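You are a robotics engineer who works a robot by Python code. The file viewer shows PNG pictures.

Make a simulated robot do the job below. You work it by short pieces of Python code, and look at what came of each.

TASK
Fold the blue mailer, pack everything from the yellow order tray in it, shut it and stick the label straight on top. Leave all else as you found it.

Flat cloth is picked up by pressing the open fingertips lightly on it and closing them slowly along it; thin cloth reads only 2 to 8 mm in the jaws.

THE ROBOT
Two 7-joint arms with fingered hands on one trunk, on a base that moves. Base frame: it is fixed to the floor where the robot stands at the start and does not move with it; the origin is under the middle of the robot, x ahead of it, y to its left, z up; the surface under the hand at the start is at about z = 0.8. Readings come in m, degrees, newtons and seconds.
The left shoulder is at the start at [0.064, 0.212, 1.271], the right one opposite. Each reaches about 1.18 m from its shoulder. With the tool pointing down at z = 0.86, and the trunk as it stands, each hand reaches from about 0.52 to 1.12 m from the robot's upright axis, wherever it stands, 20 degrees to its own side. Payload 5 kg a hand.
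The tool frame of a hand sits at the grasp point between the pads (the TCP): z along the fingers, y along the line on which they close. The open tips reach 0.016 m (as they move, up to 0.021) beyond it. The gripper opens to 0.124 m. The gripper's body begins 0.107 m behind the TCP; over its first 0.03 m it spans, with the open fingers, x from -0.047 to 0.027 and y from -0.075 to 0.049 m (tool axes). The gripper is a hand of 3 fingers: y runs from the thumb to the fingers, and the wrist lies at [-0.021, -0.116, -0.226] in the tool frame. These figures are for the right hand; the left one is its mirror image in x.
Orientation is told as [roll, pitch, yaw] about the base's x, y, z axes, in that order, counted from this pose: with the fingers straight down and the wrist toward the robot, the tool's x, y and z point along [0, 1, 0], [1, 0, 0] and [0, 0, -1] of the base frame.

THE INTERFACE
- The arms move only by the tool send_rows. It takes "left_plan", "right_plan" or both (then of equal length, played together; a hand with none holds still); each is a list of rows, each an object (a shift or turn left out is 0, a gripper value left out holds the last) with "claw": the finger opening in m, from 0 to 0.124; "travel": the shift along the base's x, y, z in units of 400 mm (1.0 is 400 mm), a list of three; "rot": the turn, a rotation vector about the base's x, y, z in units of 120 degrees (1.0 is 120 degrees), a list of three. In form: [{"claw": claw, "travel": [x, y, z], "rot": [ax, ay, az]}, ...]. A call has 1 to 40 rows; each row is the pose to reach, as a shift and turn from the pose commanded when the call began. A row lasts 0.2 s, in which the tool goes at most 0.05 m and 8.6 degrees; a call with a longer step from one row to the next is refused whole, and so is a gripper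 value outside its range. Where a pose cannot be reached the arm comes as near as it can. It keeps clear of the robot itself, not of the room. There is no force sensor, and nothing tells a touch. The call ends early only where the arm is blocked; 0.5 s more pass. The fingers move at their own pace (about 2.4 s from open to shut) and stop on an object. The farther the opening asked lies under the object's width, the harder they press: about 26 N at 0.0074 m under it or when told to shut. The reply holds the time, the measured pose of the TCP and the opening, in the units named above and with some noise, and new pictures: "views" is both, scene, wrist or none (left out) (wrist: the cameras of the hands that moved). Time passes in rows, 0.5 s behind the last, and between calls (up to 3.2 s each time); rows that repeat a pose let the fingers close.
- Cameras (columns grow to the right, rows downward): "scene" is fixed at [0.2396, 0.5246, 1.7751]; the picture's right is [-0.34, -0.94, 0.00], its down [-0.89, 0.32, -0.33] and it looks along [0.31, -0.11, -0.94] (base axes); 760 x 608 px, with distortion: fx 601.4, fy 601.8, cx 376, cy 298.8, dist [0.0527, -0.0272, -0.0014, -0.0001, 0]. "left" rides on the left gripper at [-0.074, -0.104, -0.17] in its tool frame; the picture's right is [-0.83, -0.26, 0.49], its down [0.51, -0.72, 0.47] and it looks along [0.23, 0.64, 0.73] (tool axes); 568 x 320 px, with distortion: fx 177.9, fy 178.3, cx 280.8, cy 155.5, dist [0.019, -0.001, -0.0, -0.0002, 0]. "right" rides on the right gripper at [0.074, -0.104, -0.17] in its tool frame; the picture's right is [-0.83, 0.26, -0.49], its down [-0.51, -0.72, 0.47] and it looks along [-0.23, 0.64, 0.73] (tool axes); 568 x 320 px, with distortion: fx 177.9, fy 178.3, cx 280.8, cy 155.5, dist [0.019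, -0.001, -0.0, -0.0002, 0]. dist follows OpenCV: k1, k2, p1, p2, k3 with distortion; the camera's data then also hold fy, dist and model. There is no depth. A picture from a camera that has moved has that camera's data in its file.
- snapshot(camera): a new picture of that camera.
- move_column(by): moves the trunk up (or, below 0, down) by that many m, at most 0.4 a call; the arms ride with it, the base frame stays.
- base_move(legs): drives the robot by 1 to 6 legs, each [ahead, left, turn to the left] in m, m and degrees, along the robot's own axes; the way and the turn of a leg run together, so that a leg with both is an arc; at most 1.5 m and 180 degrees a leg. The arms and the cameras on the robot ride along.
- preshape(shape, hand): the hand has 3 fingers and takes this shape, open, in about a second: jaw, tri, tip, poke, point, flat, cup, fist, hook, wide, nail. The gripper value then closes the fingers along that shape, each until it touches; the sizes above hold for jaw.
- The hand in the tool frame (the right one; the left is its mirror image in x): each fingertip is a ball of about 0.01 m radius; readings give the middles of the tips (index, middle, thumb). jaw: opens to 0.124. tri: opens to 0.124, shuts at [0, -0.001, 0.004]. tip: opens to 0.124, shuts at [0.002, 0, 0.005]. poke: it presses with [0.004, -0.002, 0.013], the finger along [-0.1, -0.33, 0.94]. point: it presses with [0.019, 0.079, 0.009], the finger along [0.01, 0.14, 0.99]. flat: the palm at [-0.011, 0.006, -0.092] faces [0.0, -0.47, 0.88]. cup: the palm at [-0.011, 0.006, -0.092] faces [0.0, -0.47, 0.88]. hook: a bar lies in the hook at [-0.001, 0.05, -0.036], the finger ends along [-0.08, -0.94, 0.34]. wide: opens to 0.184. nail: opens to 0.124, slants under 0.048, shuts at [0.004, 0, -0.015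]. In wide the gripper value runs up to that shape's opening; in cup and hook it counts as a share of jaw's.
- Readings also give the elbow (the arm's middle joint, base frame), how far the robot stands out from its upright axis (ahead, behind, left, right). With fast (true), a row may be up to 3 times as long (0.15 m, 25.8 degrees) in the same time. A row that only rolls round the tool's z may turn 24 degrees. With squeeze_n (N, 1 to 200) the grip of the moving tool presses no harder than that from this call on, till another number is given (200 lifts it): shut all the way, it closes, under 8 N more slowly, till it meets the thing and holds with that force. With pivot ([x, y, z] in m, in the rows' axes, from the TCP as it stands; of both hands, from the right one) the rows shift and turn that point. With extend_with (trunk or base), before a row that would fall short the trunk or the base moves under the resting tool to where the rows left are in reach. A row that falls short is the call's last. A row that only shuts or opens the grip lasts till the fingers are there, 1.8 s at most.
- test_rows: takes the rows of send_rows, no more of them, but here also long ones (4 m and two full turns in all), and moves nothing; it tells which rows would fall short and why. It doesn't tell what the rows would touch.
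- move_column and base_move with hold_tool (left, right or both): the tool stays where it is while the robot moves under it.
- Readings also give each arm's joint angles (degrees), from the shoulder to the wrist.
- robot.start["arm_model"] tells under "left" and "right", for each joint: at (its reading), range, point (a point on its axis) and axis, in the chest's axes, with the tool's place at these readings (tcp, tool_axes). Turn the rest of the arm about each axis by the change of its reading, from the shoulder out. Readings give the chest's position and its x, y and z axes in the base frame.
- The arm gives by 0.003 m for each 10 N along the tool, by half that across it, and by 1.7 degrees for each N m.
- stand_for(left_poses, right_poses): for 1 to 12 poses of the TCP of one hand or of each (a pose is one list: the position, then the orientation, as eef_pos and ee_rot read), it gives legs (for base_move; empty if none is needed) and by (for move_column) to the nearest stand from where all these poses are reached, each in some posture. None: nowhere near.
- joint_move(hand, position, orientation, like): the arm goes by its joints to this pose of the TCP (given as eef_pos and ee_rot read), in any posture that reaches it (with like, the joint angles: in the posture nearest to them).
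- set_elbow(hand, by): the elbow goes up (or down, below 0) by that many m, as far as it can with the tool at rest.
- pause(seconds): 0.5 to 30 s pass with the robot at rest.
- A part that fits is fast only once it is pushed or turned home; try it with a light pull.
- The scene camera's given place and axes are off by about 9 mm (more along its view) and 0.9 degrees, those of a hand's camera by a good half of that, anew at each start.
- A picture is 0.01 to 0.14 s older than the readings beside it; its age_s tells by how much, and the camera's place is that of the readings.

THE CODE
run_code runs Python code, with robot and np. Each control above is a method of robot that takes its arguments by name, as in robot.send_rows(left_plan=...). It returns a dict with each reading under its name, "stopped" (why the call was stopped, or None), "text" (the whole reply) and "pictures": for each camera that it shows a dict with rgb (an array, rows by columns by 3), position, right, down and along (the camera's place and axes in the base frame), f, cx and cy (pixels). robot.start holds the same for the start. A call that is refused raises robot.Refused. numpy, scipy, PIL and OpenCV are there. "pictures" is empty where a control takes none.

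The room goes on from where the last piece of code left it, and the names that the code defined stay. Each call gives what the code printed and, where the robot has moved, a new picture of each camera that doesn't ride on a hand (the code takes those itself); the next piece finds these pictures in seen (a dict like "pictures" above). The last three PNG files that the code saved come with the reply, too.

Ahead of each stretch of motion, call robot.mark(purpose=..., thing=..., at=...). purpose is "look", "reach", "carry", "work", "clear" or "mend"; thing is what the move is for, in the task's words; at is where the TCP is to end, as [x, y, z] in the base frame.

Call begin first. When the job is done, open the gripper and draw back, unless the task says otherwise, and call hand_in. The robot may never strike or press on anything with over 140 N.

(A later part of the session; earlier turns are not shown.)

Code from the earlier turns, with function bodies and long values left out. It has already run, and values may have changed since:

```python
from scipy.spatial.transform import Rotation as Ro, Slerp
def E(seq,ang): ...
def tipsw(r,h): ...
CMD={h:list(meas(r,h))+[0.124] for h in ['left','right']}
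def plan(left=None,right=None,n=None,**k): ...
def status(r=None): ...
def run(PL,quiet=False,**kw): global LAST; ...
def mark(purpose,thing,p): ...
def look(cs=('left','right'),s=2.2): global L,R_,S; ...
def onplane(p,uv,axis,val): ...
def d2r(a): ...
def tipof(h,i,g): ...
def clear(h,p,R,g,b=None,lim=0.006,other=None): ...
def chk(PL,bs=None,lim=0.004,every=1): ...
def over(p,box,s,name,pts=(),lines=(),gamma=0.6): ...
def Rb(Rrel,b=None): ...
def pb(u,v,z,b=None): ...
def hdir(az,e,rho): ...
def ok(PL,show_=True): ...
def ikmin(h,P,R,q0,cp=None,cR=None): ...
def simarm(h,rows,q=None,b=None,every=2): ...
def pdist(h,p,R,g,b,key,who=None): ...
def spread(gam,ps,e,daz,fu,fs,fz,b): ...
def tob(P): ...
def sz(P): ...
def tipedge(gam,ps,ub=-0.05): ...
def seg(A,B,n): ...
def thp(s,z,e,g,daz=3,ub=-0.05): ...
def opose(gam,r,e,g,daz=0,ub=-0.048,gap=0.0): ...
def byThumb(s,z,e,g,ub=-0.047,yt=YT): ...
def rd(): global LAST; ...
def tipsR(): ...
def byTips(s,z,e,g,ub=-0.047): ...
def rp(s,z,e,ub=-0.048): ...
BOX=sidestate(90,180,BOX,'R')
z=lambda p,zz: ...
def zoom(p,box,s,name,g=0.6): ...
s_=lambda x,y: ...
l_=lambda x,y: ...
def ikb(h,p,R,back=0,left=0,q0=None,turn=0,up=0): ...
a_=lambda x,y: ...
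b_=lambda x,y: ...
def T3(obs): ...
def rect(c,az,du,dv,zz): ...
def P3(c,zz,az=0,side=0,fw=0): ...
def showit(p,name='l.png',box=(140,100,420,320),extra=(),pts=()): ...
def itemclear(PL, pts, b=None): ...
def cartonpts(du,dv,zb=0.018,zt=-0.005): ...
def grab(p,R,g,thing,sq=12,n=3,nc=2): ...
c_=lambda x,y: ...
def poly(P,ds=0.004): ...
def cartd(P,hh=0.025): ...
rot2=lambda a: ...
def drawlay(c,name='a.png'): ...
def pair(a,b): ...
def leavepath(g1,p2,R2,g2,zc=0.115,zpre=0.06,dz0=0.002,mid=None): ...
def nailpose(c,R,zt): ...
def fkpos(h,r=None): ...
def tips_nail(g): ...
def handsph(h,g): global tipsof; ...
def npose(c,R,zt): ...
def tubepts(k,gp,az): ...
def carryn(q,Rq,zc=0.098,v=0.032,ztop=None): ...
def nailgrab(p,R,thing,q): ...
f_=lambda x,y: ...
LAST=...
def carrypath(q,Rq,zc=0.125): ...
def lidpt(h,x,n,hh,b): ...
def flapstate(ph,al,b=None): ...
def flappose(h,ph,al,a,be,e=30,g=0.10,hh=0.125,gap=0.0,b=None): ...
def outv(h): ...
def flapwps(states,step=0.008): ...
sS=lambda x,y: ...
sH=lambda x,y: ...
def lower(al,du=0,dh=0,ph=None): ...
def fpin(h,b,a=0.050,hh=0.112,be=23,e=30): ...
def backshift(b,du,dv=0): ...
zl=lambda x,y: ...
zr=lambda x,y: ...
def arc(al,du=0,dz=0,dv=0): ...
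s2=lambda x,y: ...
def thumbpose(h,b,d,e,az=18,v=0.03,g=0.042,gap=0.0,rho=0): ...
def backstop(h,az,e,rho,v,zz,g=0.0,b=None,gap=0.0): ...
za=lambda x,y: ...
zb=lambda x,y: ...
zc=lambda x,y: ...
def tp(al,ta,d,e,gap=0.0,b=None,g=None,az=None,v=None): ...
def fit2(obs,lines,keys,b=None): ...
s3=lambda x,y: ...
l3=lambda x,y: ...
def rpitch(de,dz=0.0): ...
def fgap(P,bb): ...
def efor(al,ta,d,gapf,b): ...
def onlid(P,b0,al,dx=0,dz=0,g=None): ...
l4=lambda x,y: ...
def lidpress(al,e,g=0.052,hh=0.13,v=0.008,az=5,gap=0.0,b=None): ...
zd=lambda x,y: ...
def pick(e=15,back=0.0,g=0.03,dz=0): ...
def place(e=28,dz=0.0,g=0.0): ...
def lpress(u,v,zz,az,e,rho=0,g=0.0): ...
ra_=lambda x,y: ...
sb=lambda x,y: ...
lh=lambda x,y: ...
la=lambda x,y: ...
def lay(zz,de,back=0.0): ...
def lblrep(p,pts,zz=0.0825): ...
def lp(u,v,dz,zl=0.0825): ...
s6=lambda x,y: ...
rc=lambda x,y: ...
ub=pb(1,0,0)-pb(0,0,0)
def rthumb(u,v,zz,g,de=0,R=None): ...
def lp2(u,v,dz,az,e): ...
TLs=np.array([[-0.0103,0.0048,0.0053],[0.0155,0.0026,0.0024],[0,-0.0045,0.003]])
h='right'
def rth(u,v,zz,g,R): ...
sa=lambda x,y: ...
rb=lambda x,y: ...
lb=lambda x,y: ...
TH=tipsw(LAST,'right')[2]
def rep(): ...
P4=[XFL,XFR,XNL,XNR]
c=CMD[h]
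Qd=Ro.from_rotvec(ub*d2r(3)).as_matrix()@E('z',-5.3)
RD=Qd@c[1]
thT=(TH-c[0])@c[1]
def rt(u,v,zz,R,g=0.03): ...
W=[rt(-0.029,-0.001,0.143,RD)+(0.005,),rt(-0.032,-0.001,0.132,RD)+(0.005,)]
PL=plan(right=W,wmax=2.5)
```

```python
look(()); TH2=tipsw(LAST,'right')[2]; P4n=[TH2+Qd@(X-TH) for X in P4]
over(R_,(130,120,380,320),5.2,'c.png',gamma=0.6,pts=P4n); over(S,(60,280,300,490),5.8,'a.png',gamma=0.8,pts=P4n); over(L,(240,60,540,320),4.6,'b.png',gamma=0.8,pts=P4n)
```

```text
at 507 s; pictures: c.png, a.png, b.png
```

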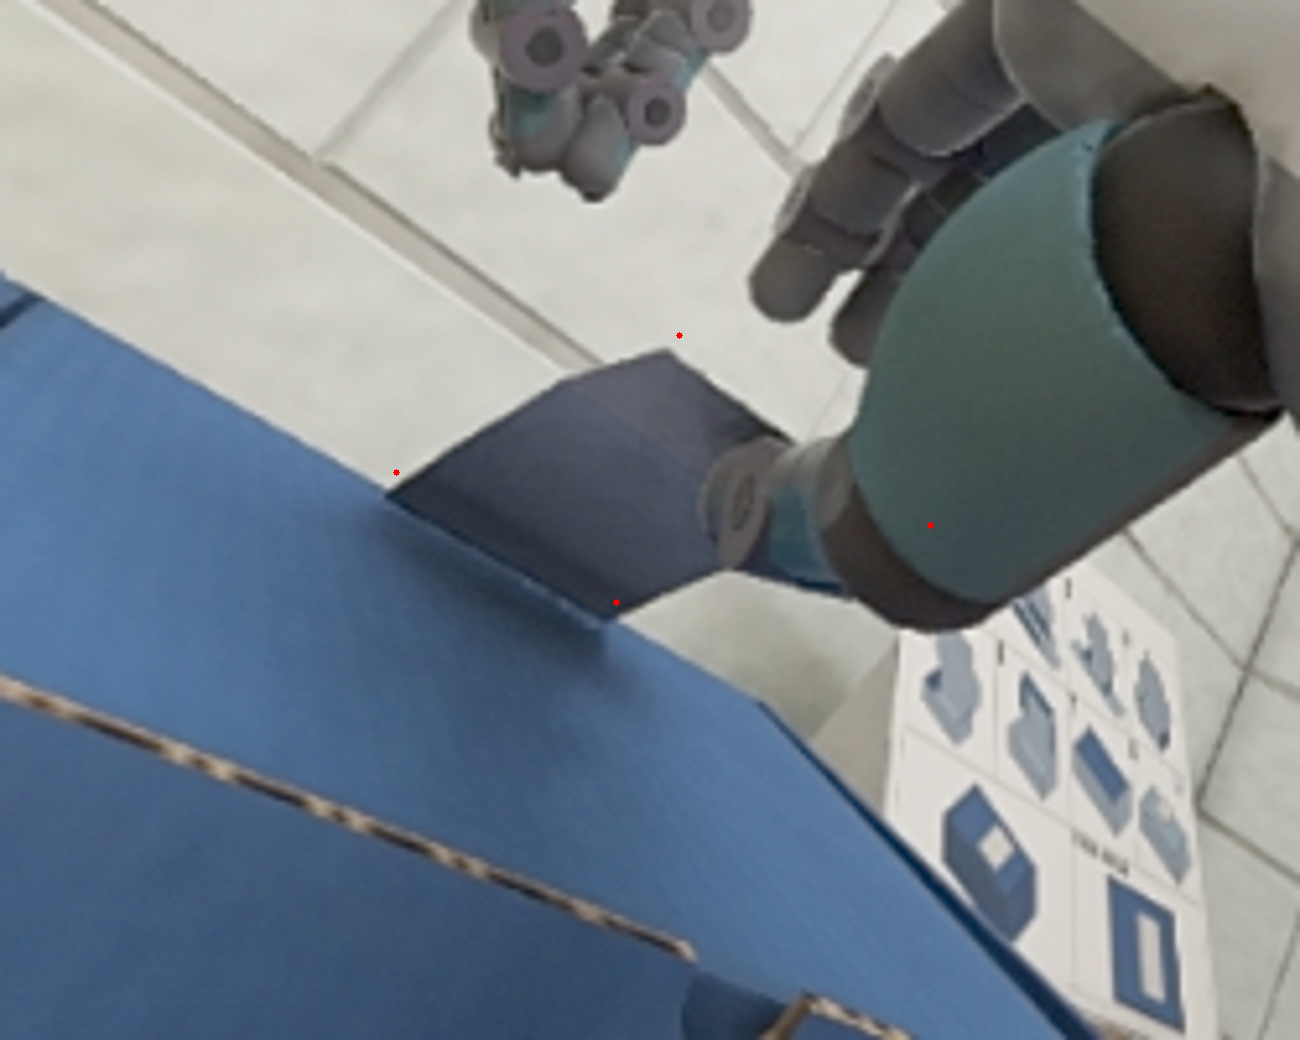

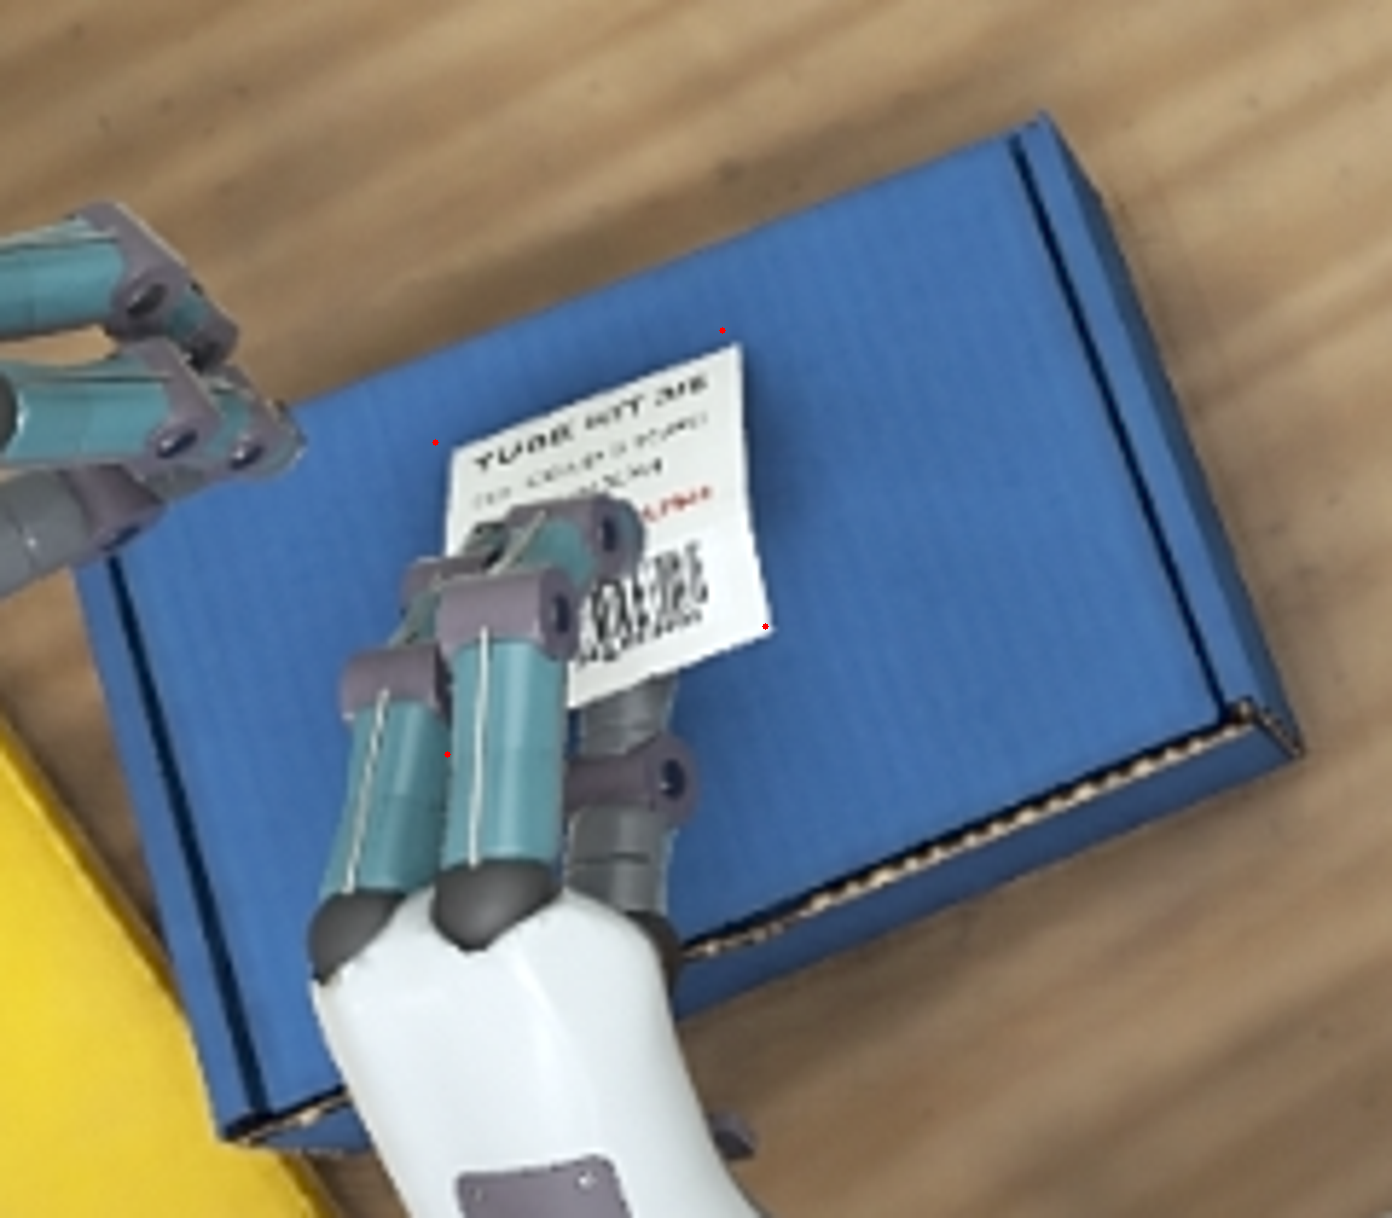

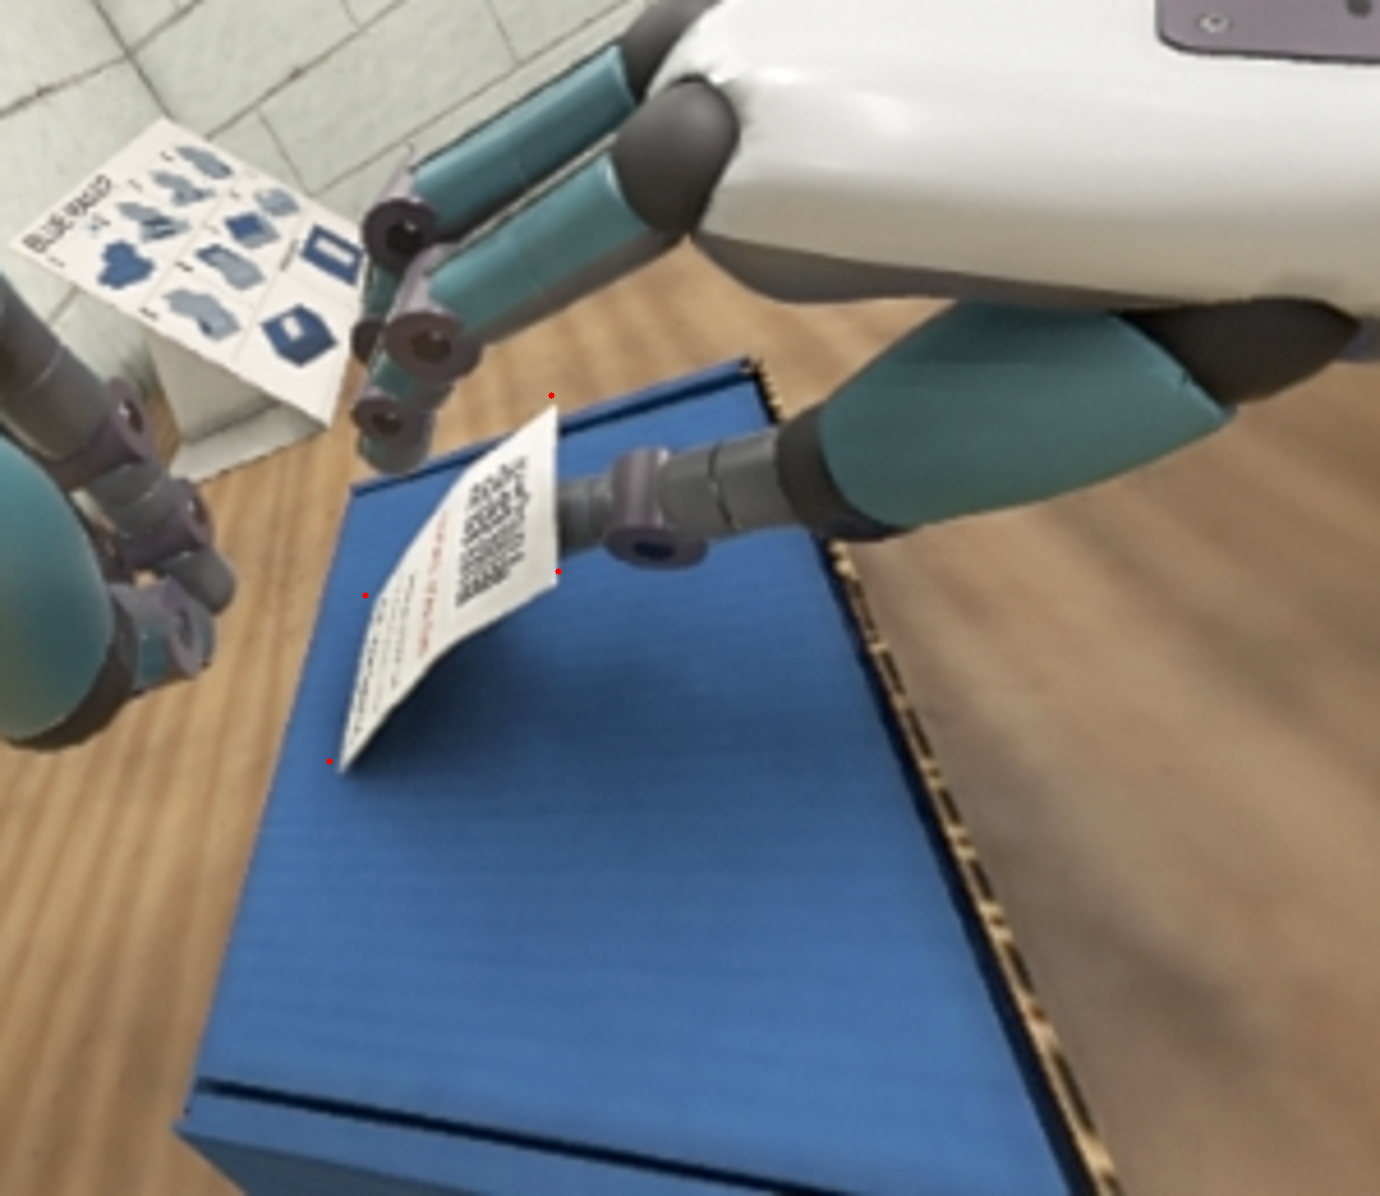

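```python
import inspect
look(())
status()
```

```text
t 506.5 stopped None
left pos [0.1407 0.2387 0.1853] err mm [-0.6  1.8 -0.7] rot err [-0.3 -0.2 -0. ] w 0.0 q [73.3, 49.4, -50.4, 99.6, 105.5, -44.9, -44.1] elbow [-0.2   0.75  0.27]
   tips [[0.1328, 0.2295, 0.1839], [0.1559, 0.239, 0.1835], [0.1401, 0.2399, 0.182]]
right pos [0.0584 0.1917 0.1607] err mm [0.3 0.5 0.5] rot err [-0.6  0.1 -0.2] w 0.0277 q [61.6, 20.4, -78.5, 113.0, -63.1, -95.2, 73.5] elbow [-0.33 -0.14  0.11]
   tips [[0.0757, 0.195, 0.1805], [0.0664, 0.1736, 0.1829], [0.0503, 0.191, 0.1358]]
at 507 s; pictures: none, as the robot has not moved
```

```python
over(S,(60,280,300,490),5.8,'a.png',gamma=0.8)
over(R_,(130,120,380,320),5.2,'b.png',gamma=0.7)
over(L,(240,60,540,320),4.6,'c.png',gamma=0.7)
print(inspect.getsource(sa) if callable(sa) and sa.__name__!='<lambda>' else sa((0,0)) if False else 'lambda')
import dis
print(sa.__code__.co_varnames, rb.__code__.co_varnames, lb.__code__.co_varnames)
```

```text
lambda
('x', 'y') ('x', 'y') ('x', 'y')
at 507 s; pictures: a.png, b.png, c.png
```

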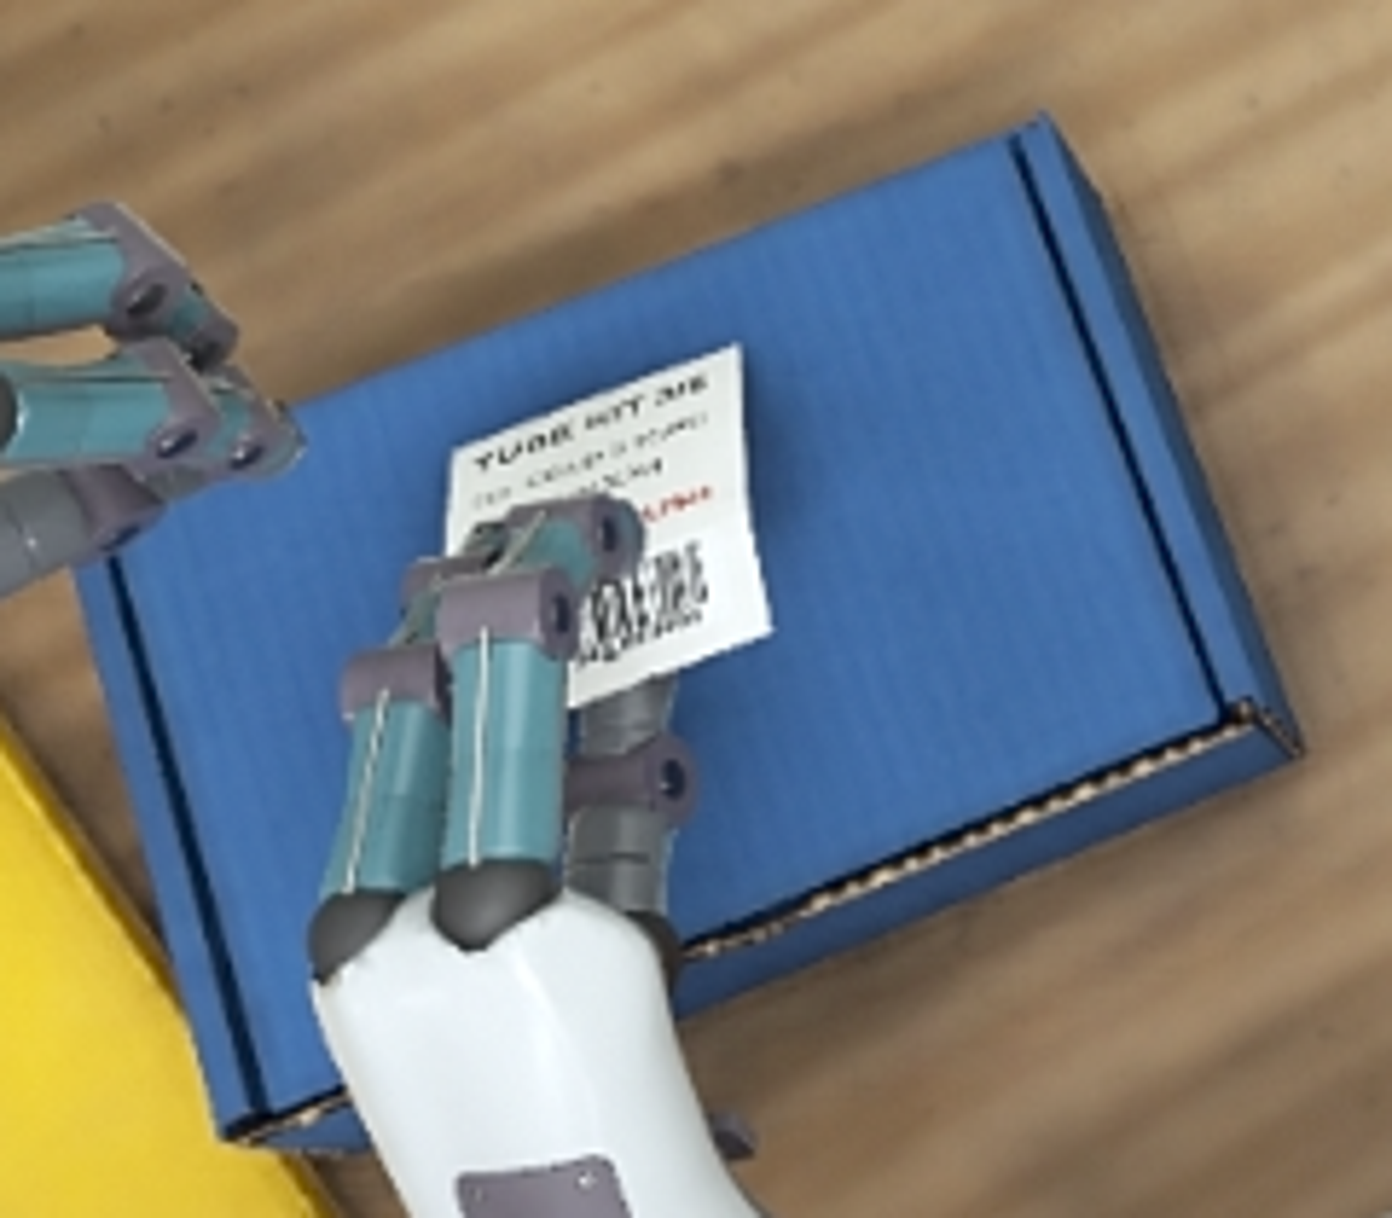

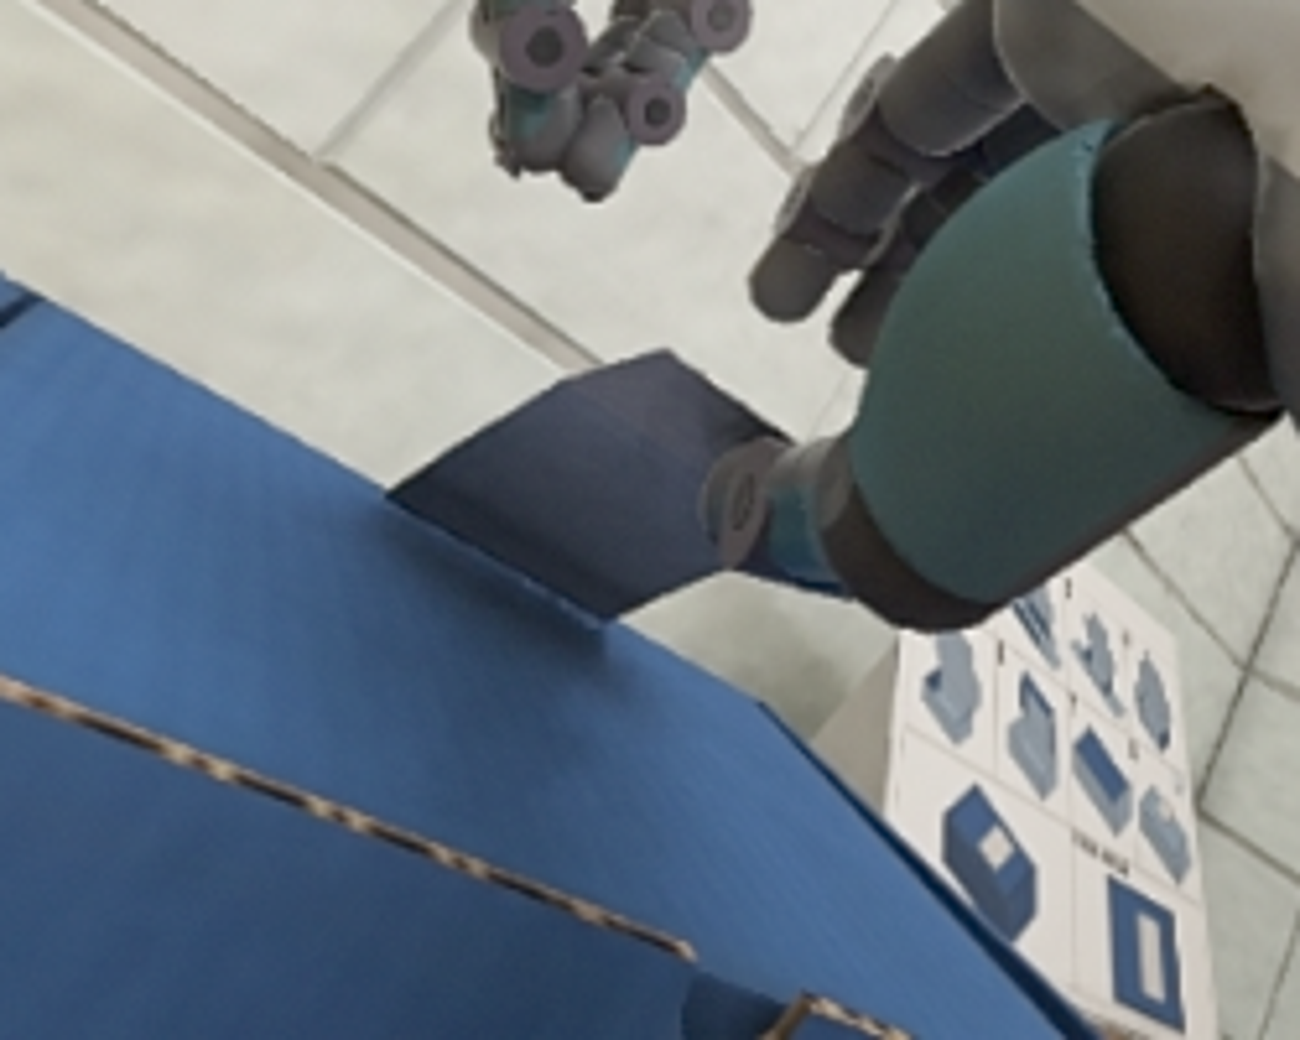

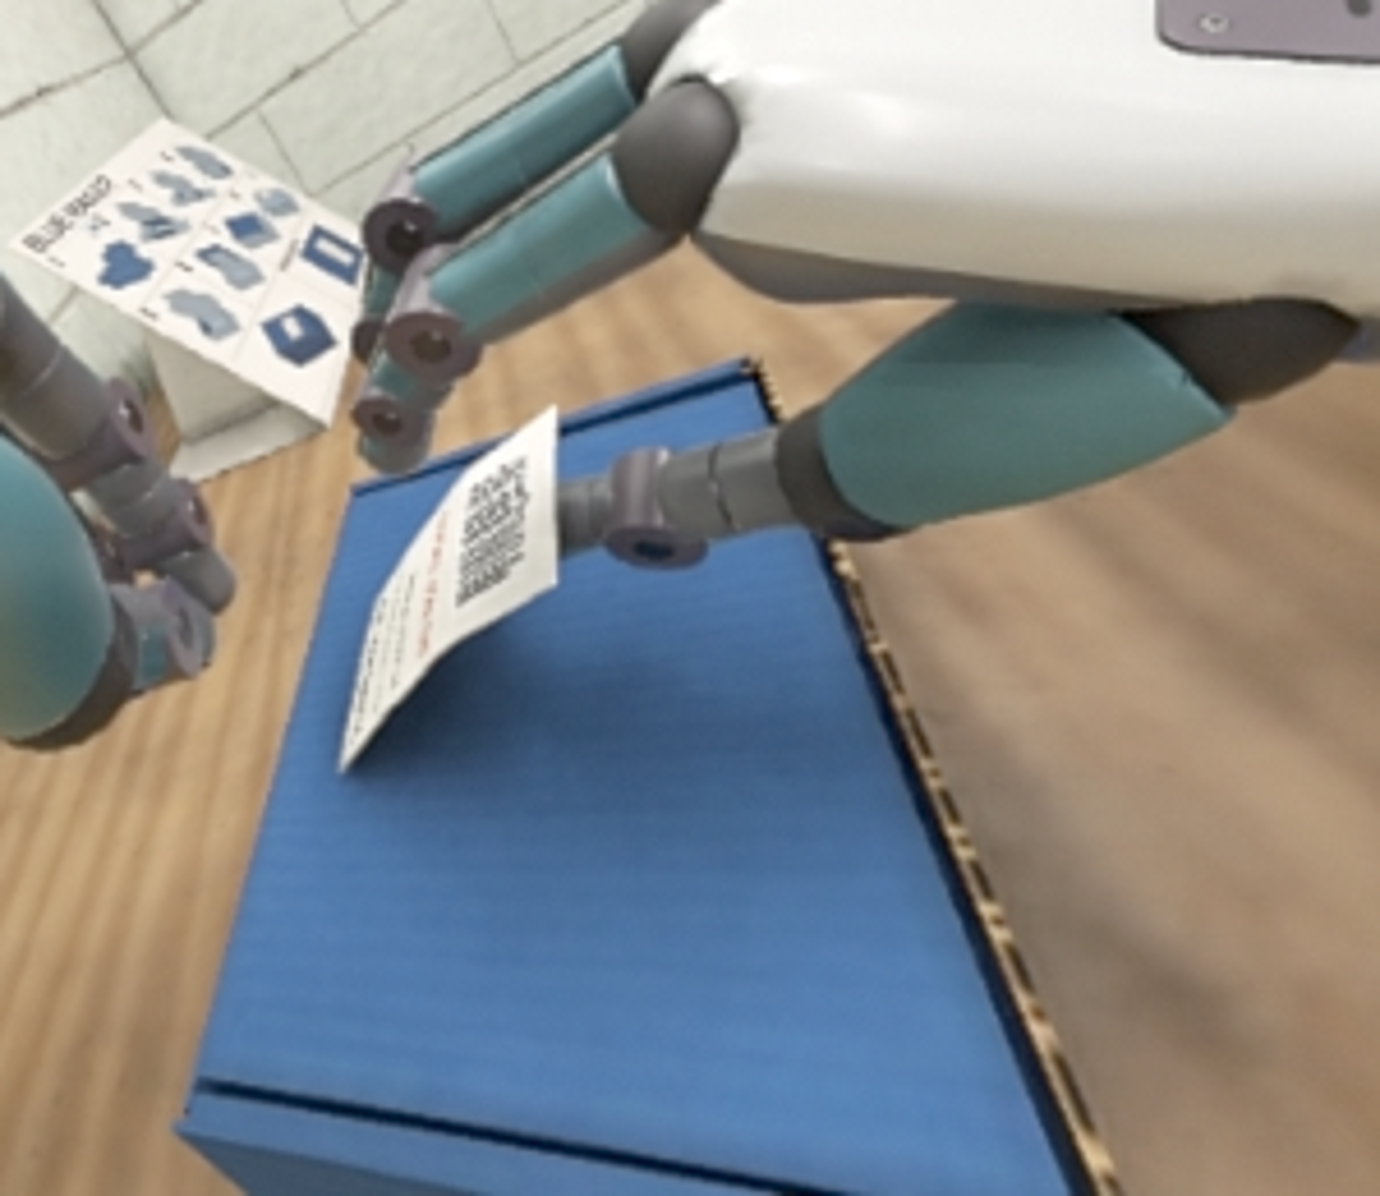

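```python
XFL,r1=T3([(S,sa(452,450)),(R_,rb(385,497)),(L,lb(340,772))])
XFR,r2=T3([(S,sa(739,344)),(R_,rb(605,622))])
XNL,r3=T3([(R_,rb(667,350)),(L,lb(557,584))])
XNR,r4=T3([(S,sa(773,632)),(L,lb(556,405))])
for n_,X,r in [('FL',XFL,r1),('FR',XFR,r2),('NL',XNL,r3),('NR',XNR,r4)]: print(n_,tob(X).round(4),np.round(r,1).tolist())
rep()
lblrep(S,[sa(452,450),sa(739,344)],0.0855)
for uv in [(1040,112),(222,1138),(1250,700),(300,405)]:
    print(uv,tob(onplane(S,sa(*uv),2,0.084)).round(4))
print(BOX)
print(tob(tipsw(LAST,'right')[2]), tob(CMD['right'][0]+CMD['right'][1]@thT), thT)
print(np.round(E('z',-BOX['yaw'])@RD,3))
```

```text
FL [0.0574 0.037  0.0875] [[-0.4, -0.3], [-0.3, 0.1], [0.3, -0.3]]
FR [ 0.0566 -0.0384  0.087 ] [[-0.9, -0.2], [0.5, 0.8]]
NL [-0.0365  0.0392  0.1478] [[-0.2, -0.0], [0.0, -0.2]]
NR [-0.0383 -0.0377  0.1478] [[-0.2, -0.4], [0.5, -0.0]]
far len 0.0754 yaw -0.6 roll 0.4
near len 0.077 yaw -1.3 roll 0.0
left len 0.1116 az -1.3 droop 32.7
right len 0.1128 az -0.4 droop 32.6
[[0.0575, 0.0372], [0.0563, -0.0393]] yaw far -0.9
(1040, 112) [ 0.0881 -0.1325  0.084 ]
(222, 1138) [-0.0875  0.1336  0.084 ]
(1250, 700) [-0.0843 -0.1313  0.084 ]
(300, 405) [0.0851 0.0705 0.084 ]
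{'u': 0.08254948773766296, 'v': 0.18610498705462977, 'z': 0.001, 'yaw': -11.263111779965264, 'pitch': 0, 'roll': 0, 'F': 89.5, 'B': 89.31465441633074, 'lid': 91.14722684120717, 'tuck': 88, 'eFL': 90, 'eFR': 90, 'eBL': 90, 'eBR': 90, 'dL': 91, 'dR': 91, 'oL': 88, 'sL': 90.0, 'iL': 90.0, 'oR': 90, 'sR': 90.0, 'iR': 90.0}
[-0.03263511 -0.00148197  0.13580885] [-0.032 -0.001  0.132] [-0.00011729 -0.02856319  0.00556005]
[[ 0.236  0.417  0.878]
 [ 0.967 -0.012 -0.255]
 [-0.096  0.909 -0.406]]
at 507 s; pictures: none, as the robot has not moved
```

```python
RD1=E('z',0.8)@RD
wr=[rt(-0.0365,-0.0008,0.121,RD1)+(0.006,),rt(-0.0405,-0.0005,0.110,RD1)+(0.006,),rt(-0.0425,-0.0003,0.099,RD1)+(0.006,)]
wl=[lp2(0.05,0.02,0.045,-70,60)+(0.015,),lp2(0.048,0.0,0.022,-70,60)+(0.012,)]
PL=plan(left=wl,right=wr)
print(len(PL['right'])); ok(PL); chk(PL,lim=0.006)
simarm('right',PL['right']); simarm('left',PL['left'])
```

```text
7
every row is in reach
6 {'right': {'F': ('thumb', 5), 'lid': ('thumb', 5), 'tuck': ('thumb', 5)}}
0 [0.056 0.192 0.156] [ 61  21 -79 113 -63 -95  74] 0.0 0.0 el [-0.33 -0.14  0.11] env 54 box 139
2 [0.053 0.193 0.146] [ 61  21 -79 113 -64 -95  75] 0.0 0.0 el [-0.33 -0.14  0.1 ] env 48 box 141
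4 [0.05  0.193 0.137] [ 60  21 -80 112 -64 -95  76] 0.0 0.0 el [-0.34 -0.14  0.1 ] env 41 box 144
6 [0.048 0.194 0.127] [ 60  21 -80 111 -65 -95  77] 0.0 0.0 el [-0.34 -0.14  0.1 ] env 35 box 145
0 [0.139 0.228 0.176] [ 73  48 -51  99 105 -45 -45] 0.0 0.0 el [-0.19  0.75  0.26] env 164 box 221
2 [0.136 0.209 0.157] [ 72  46 -51  98 106 -44 -47] 0.0 0.0 el [-0.19  0.73  0.25] env 149 box 195
4 [0.132 0.193 0.139] [ 71  44 -52  97 106 -43 -49] 0.0 0.0 el [-0.19  0.72  0.24] env 137 box 173
6 [0.128 0.179 0.123] [ 70  43 -53  96 104 -42 -49] 0.0 0.0 el [-0.19  0.71  0.23] env 129 box 154
at 507 s; pictures: scene
```

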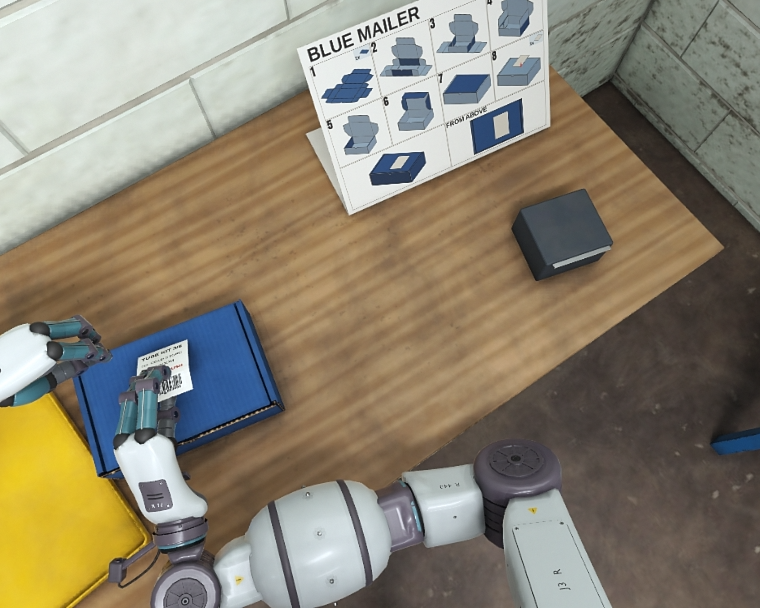

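```python
mark('mend','label',PL['right'][-1][0])
run(PL)
```

```text
["left joints allow a turn about the tool's z of: [150.0, -20.0]", "right joints allow a turn about the tool's z of: [140.0, -290.0]"]
t 508.8 stopped None
left pos [0.1275 0.1781 0.1216] err mm [-0.  -1.  -1.3] rot err [-0.1 -0.2  0.2] w 0.0 q [70.0, 43.1, -52.6, 96.3, 104.5, -41.8, -49.7] elbow [-0.19  0.71  0.23]
   tips [[0.1191, 0.1692, 0.1205], [0.1427, 0.1777, 0.1199], [0.1269, 0.1792, 0.1183]]
right pos [0.0486 0.1941 0.1268] err mm [ 0.6  0.1 -0.4] rot err [-0.6 -0.1  0.2] w 0.0298 q [59.8, 21.0, -80.4, 111.1, -65.0, -94.6, 77.0] elbow [-0.34 -0.14  0.1 ]
   tips [[0.0658, 0.1977, 0.1467], [0.057, 0.1762, 0.149], [0.0412, 0.1944, 0.1009]]
at 509 s; pictures: scene
```

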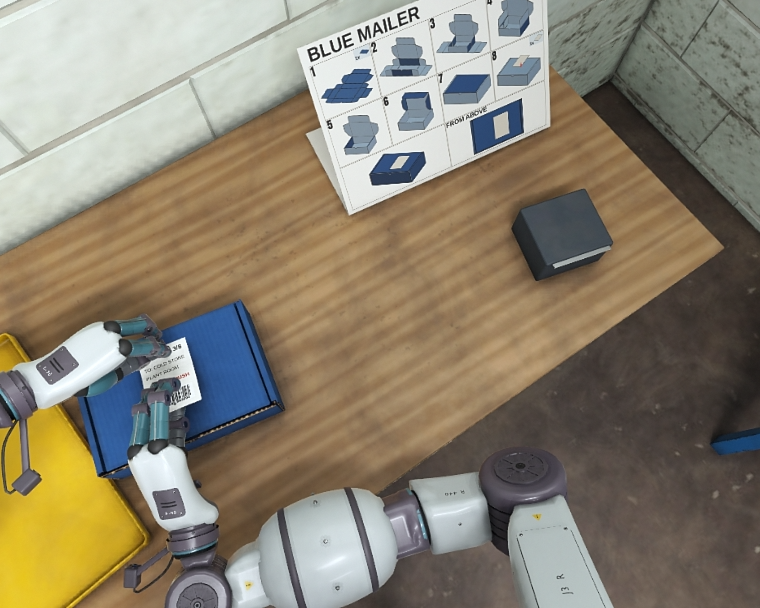

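```python
look(())
over(S,(60,280,300,490),5.8,'a.png',gamma=0.8)
over(R_,(130,120,380,320),5.2,'b.png',gamma=0.7)
over(L,(180,60,480,320),4.6,'c.png',gamma=0.7)
print(tob(tipsw(LAST,'right')[2]))
```

```text
[-4.21750927e-02  5.37973918e-05  1.00909560e-01]
at 509 s; pictures: a.png, b.png, c.png
```

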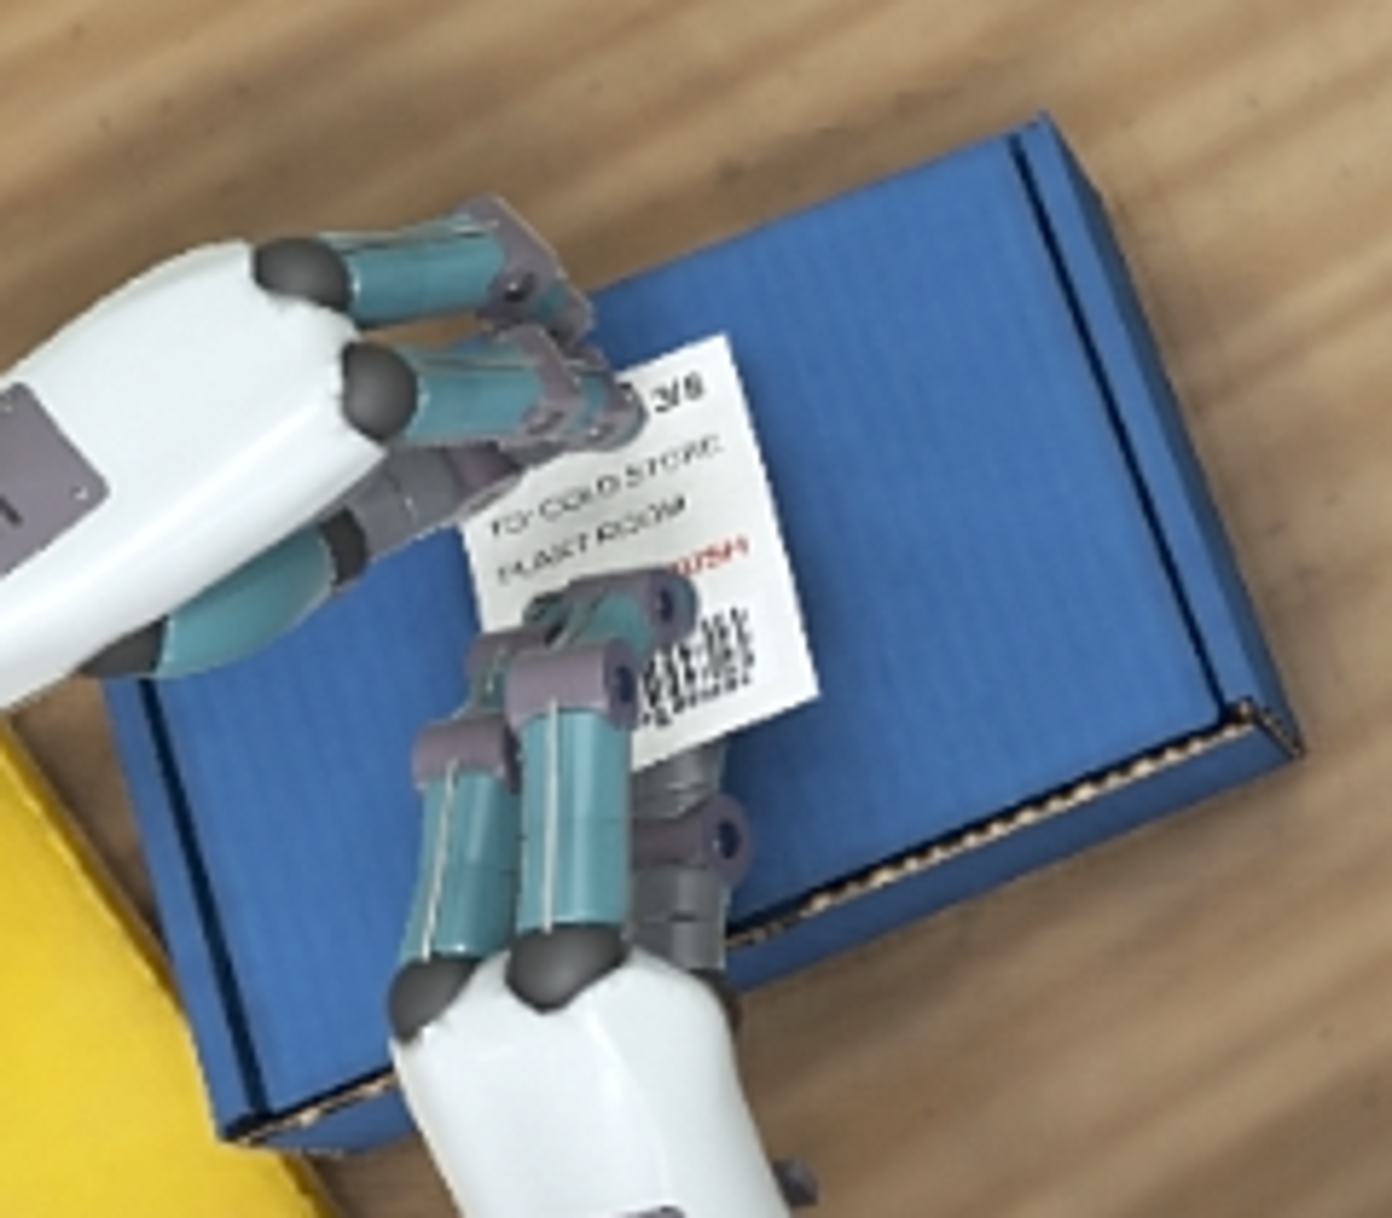

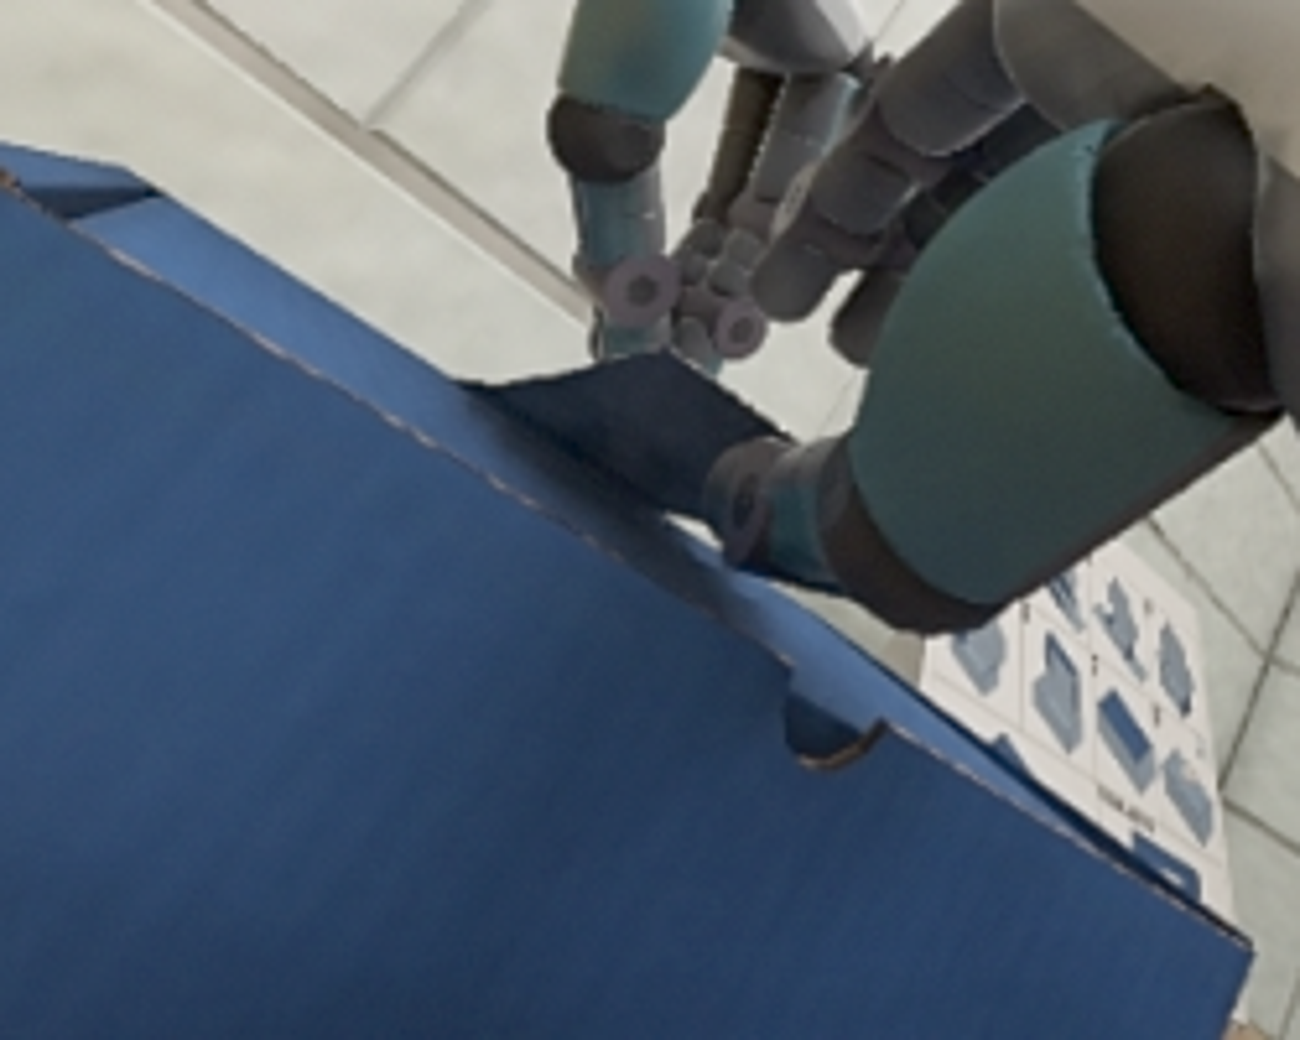

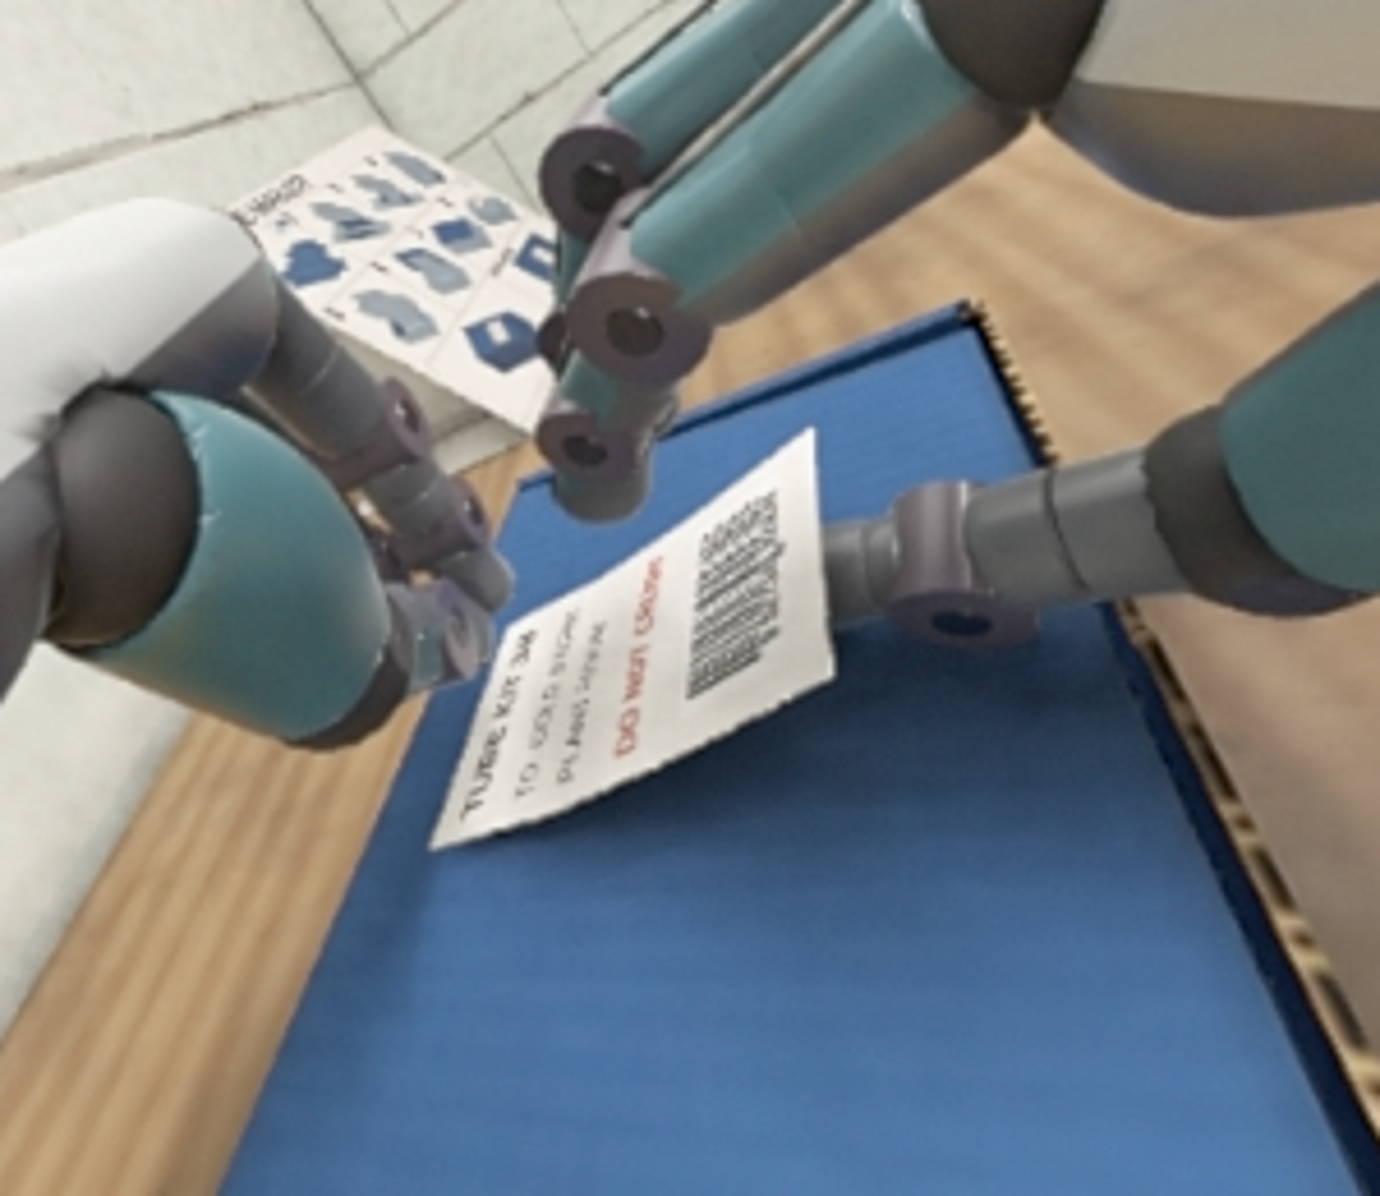

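```python
lc=lambda x,y:(180+x/4.6-.5,60+y/4.6-.5)
print(lb(0,0),lc(0,0))
XFL=onplane(L,lc(429,850),2,0.0855); XFR=onplane(S,sa(724,335),2,0.0855)
XNR,r4=T3([(S,sa(820,693)),(L,lc(813,428))]); XNL,r3=T3([(R_,rb(667,350)),(L,lc(836,676))])
for n_,X in [('FL',XFL),('FR',XFR),('NL',XNL),('NR',XNR)]: print(n_,tob(X).round(4))
print(r3,r4); rep()
print(TLs)
for u in [0.05,0.04,0.03,0.02]:
    p,R,g=lp2(u,0,-0.003,-70,60); print(u,[tob(p+R@t).round(4).tolist() for t in TLs], clear('left',p,R,g,BOX,-1,CMD['right']))
```

```text
(239.5, 59.5) (179.5, 59.5)
FL [0.0628 0.0416 0.0855]
FR [ 0.0602 -0.0364  0.0855]
NL [-0.0474  0.0401  0.1141]
NR [-0.0474 -0.0371  0.1143]
[[-0.4, 0.0], [0.1, -0.5]] [[-0.2, -0.4], [0.7, -0.1]]
far len 0.078 yaw -1.9 roll 0.0
near len 0.0772 yaw -0.0 roll -0.1
left len 0.1138 az 0.8 droop 14.6
right len 0.1114 az 0.4 droop 15.0
[[-0.0103  0.0048  0.0053]
 [ 0.0155  0.0026  0.0024]
 [ 0.     -0.0045  0.003 ]]
0.05 [[0.0401, -0.008, 0.0958], [0.0632, 0.0039, 0.0972], [0.0467, 0.0041, 0.0931]] {}
0.04 [[0.0301, -0.008, 0.0954], [0.0532, 0.0039, 0.0968], [0.0367, 0.0041, 0.0927]] {'hand': ('index', 'index', 30)}
0.03 [[0.0201, -0.008, 0.095], [0.0432, 0.0039, 0.0964], [0.0267, 0.0041, 0.0924]] {'hand': ('index', 'index', 20)}
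0.02 [[0.0101, -0.008, 0.0946], [0.0332, 0.0039, 0.096], [0.0167, 0.0041, 0.092]] {'hand': ('index', 'index', 11)}
at 509 s; pictures: none, as the robot has not moved
```

```python
def lp3(u,v,dz,az,lean=0.0):
    n=np.cross(TLs[1]-TLs[0],TLs[2]-TLs[0]); n/=np.linalg.norm(n); n*=np.sign(n[2])
    R=Rb(hdir(az,90,0)); dn=Rb(np.eye(3))@np.array([0.038,0,-1.]); dn/=np.linalg.norm(dn)
    a=R@n; ax=np.cross(a,dn); R=Ro.from_rotvec(ax/np.linalg.norm(ax)*np.arccos(a@dn)).as_matrix()@R
    R=Ro.from_rotvec(Rb(np.eye(3))@np.array([-np.sin(d2r(az)),np.cos(d2r(az)),0])*d2r(-lean)).as_matrix()@R
    T=TLs@R.T; zl=0.0845+(u-0.06)*0.038
    p=pb(u,v,0)-T.mean(0); p[2]=zl+0.012-T[:,2].mean()+dz; return p,R,0.0
for az in [-70,-80,-90]:
    p,R,g=lp3(0.038,0,-0.003,az,2); print(az,[tob(p+R@t).round(4).tolist() for t in TLs], clear('left',p,R,g,BOX,-1,CMD['right']), ikmin('left',p,R,LAST['left_joint angles'])[0].round(0))
PL=plan(left=[lp3(0.039,0,0.012,-75,2)+(0.01,),lp3(0.039,0,0.003,-75,2)+(0.005,),lp3(0.039,0,-0.003,-75,2)+(0.003,)])
print(len(PL['left'])); ok(PL); chk(PL,lim=-0.01); simarm('left',PL['left'])
```

```text
-70 [[0.0279, -0.0078, 0.0924], [0.0515, 0.0032, 0.0932], [0.0345, 0.0046, 0.0923]] {'hand': ('thumb', 'index', 30)} [ 80.  40. -62.  94.  91. -55. -32.]
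-80 [[0.0267, -0.006, 0.0924], [0.0519, 0.0008, 0.0932], [0.0354, 0.0051, 0.0924]] {} [ 82.  38. -62.  89.  99. -61. -44.]
-90 [[0.0259, -0.0039, 0.0923], [0.0518, -0.0016, 0.0932], [0.0363, 0.0055, 0.0924]] {} [ 83.  35. -62.  84. 103. -69. -55.]
7
every row is in reach
0 [0.125 0.179 0.119] [ 75  43 -56  95 101 -47 -44] 0.0 0.0 el [-0.17  0.71  0.25] env 147 box 162
2 [0.119 0.18  0.111] [ 82  40 -62  92  96 -58 -37] 0.0 0.0 el [-0.13  0.68  0.28] env 177 box 170
4 [0.119 0.18  0.102] [ 82  39 -63  92  96 -58 -38] 0.0 0.0 el [-0.14  0.68  0.27] env 173 box 163
6 [0.119 0.18  0.096] [ 81  39 -63  92  96 -58 -38] 0.0 0.0 el [-0.14  0.68  0.27] env 169 box 159
at 509 s; pictures: scene
```

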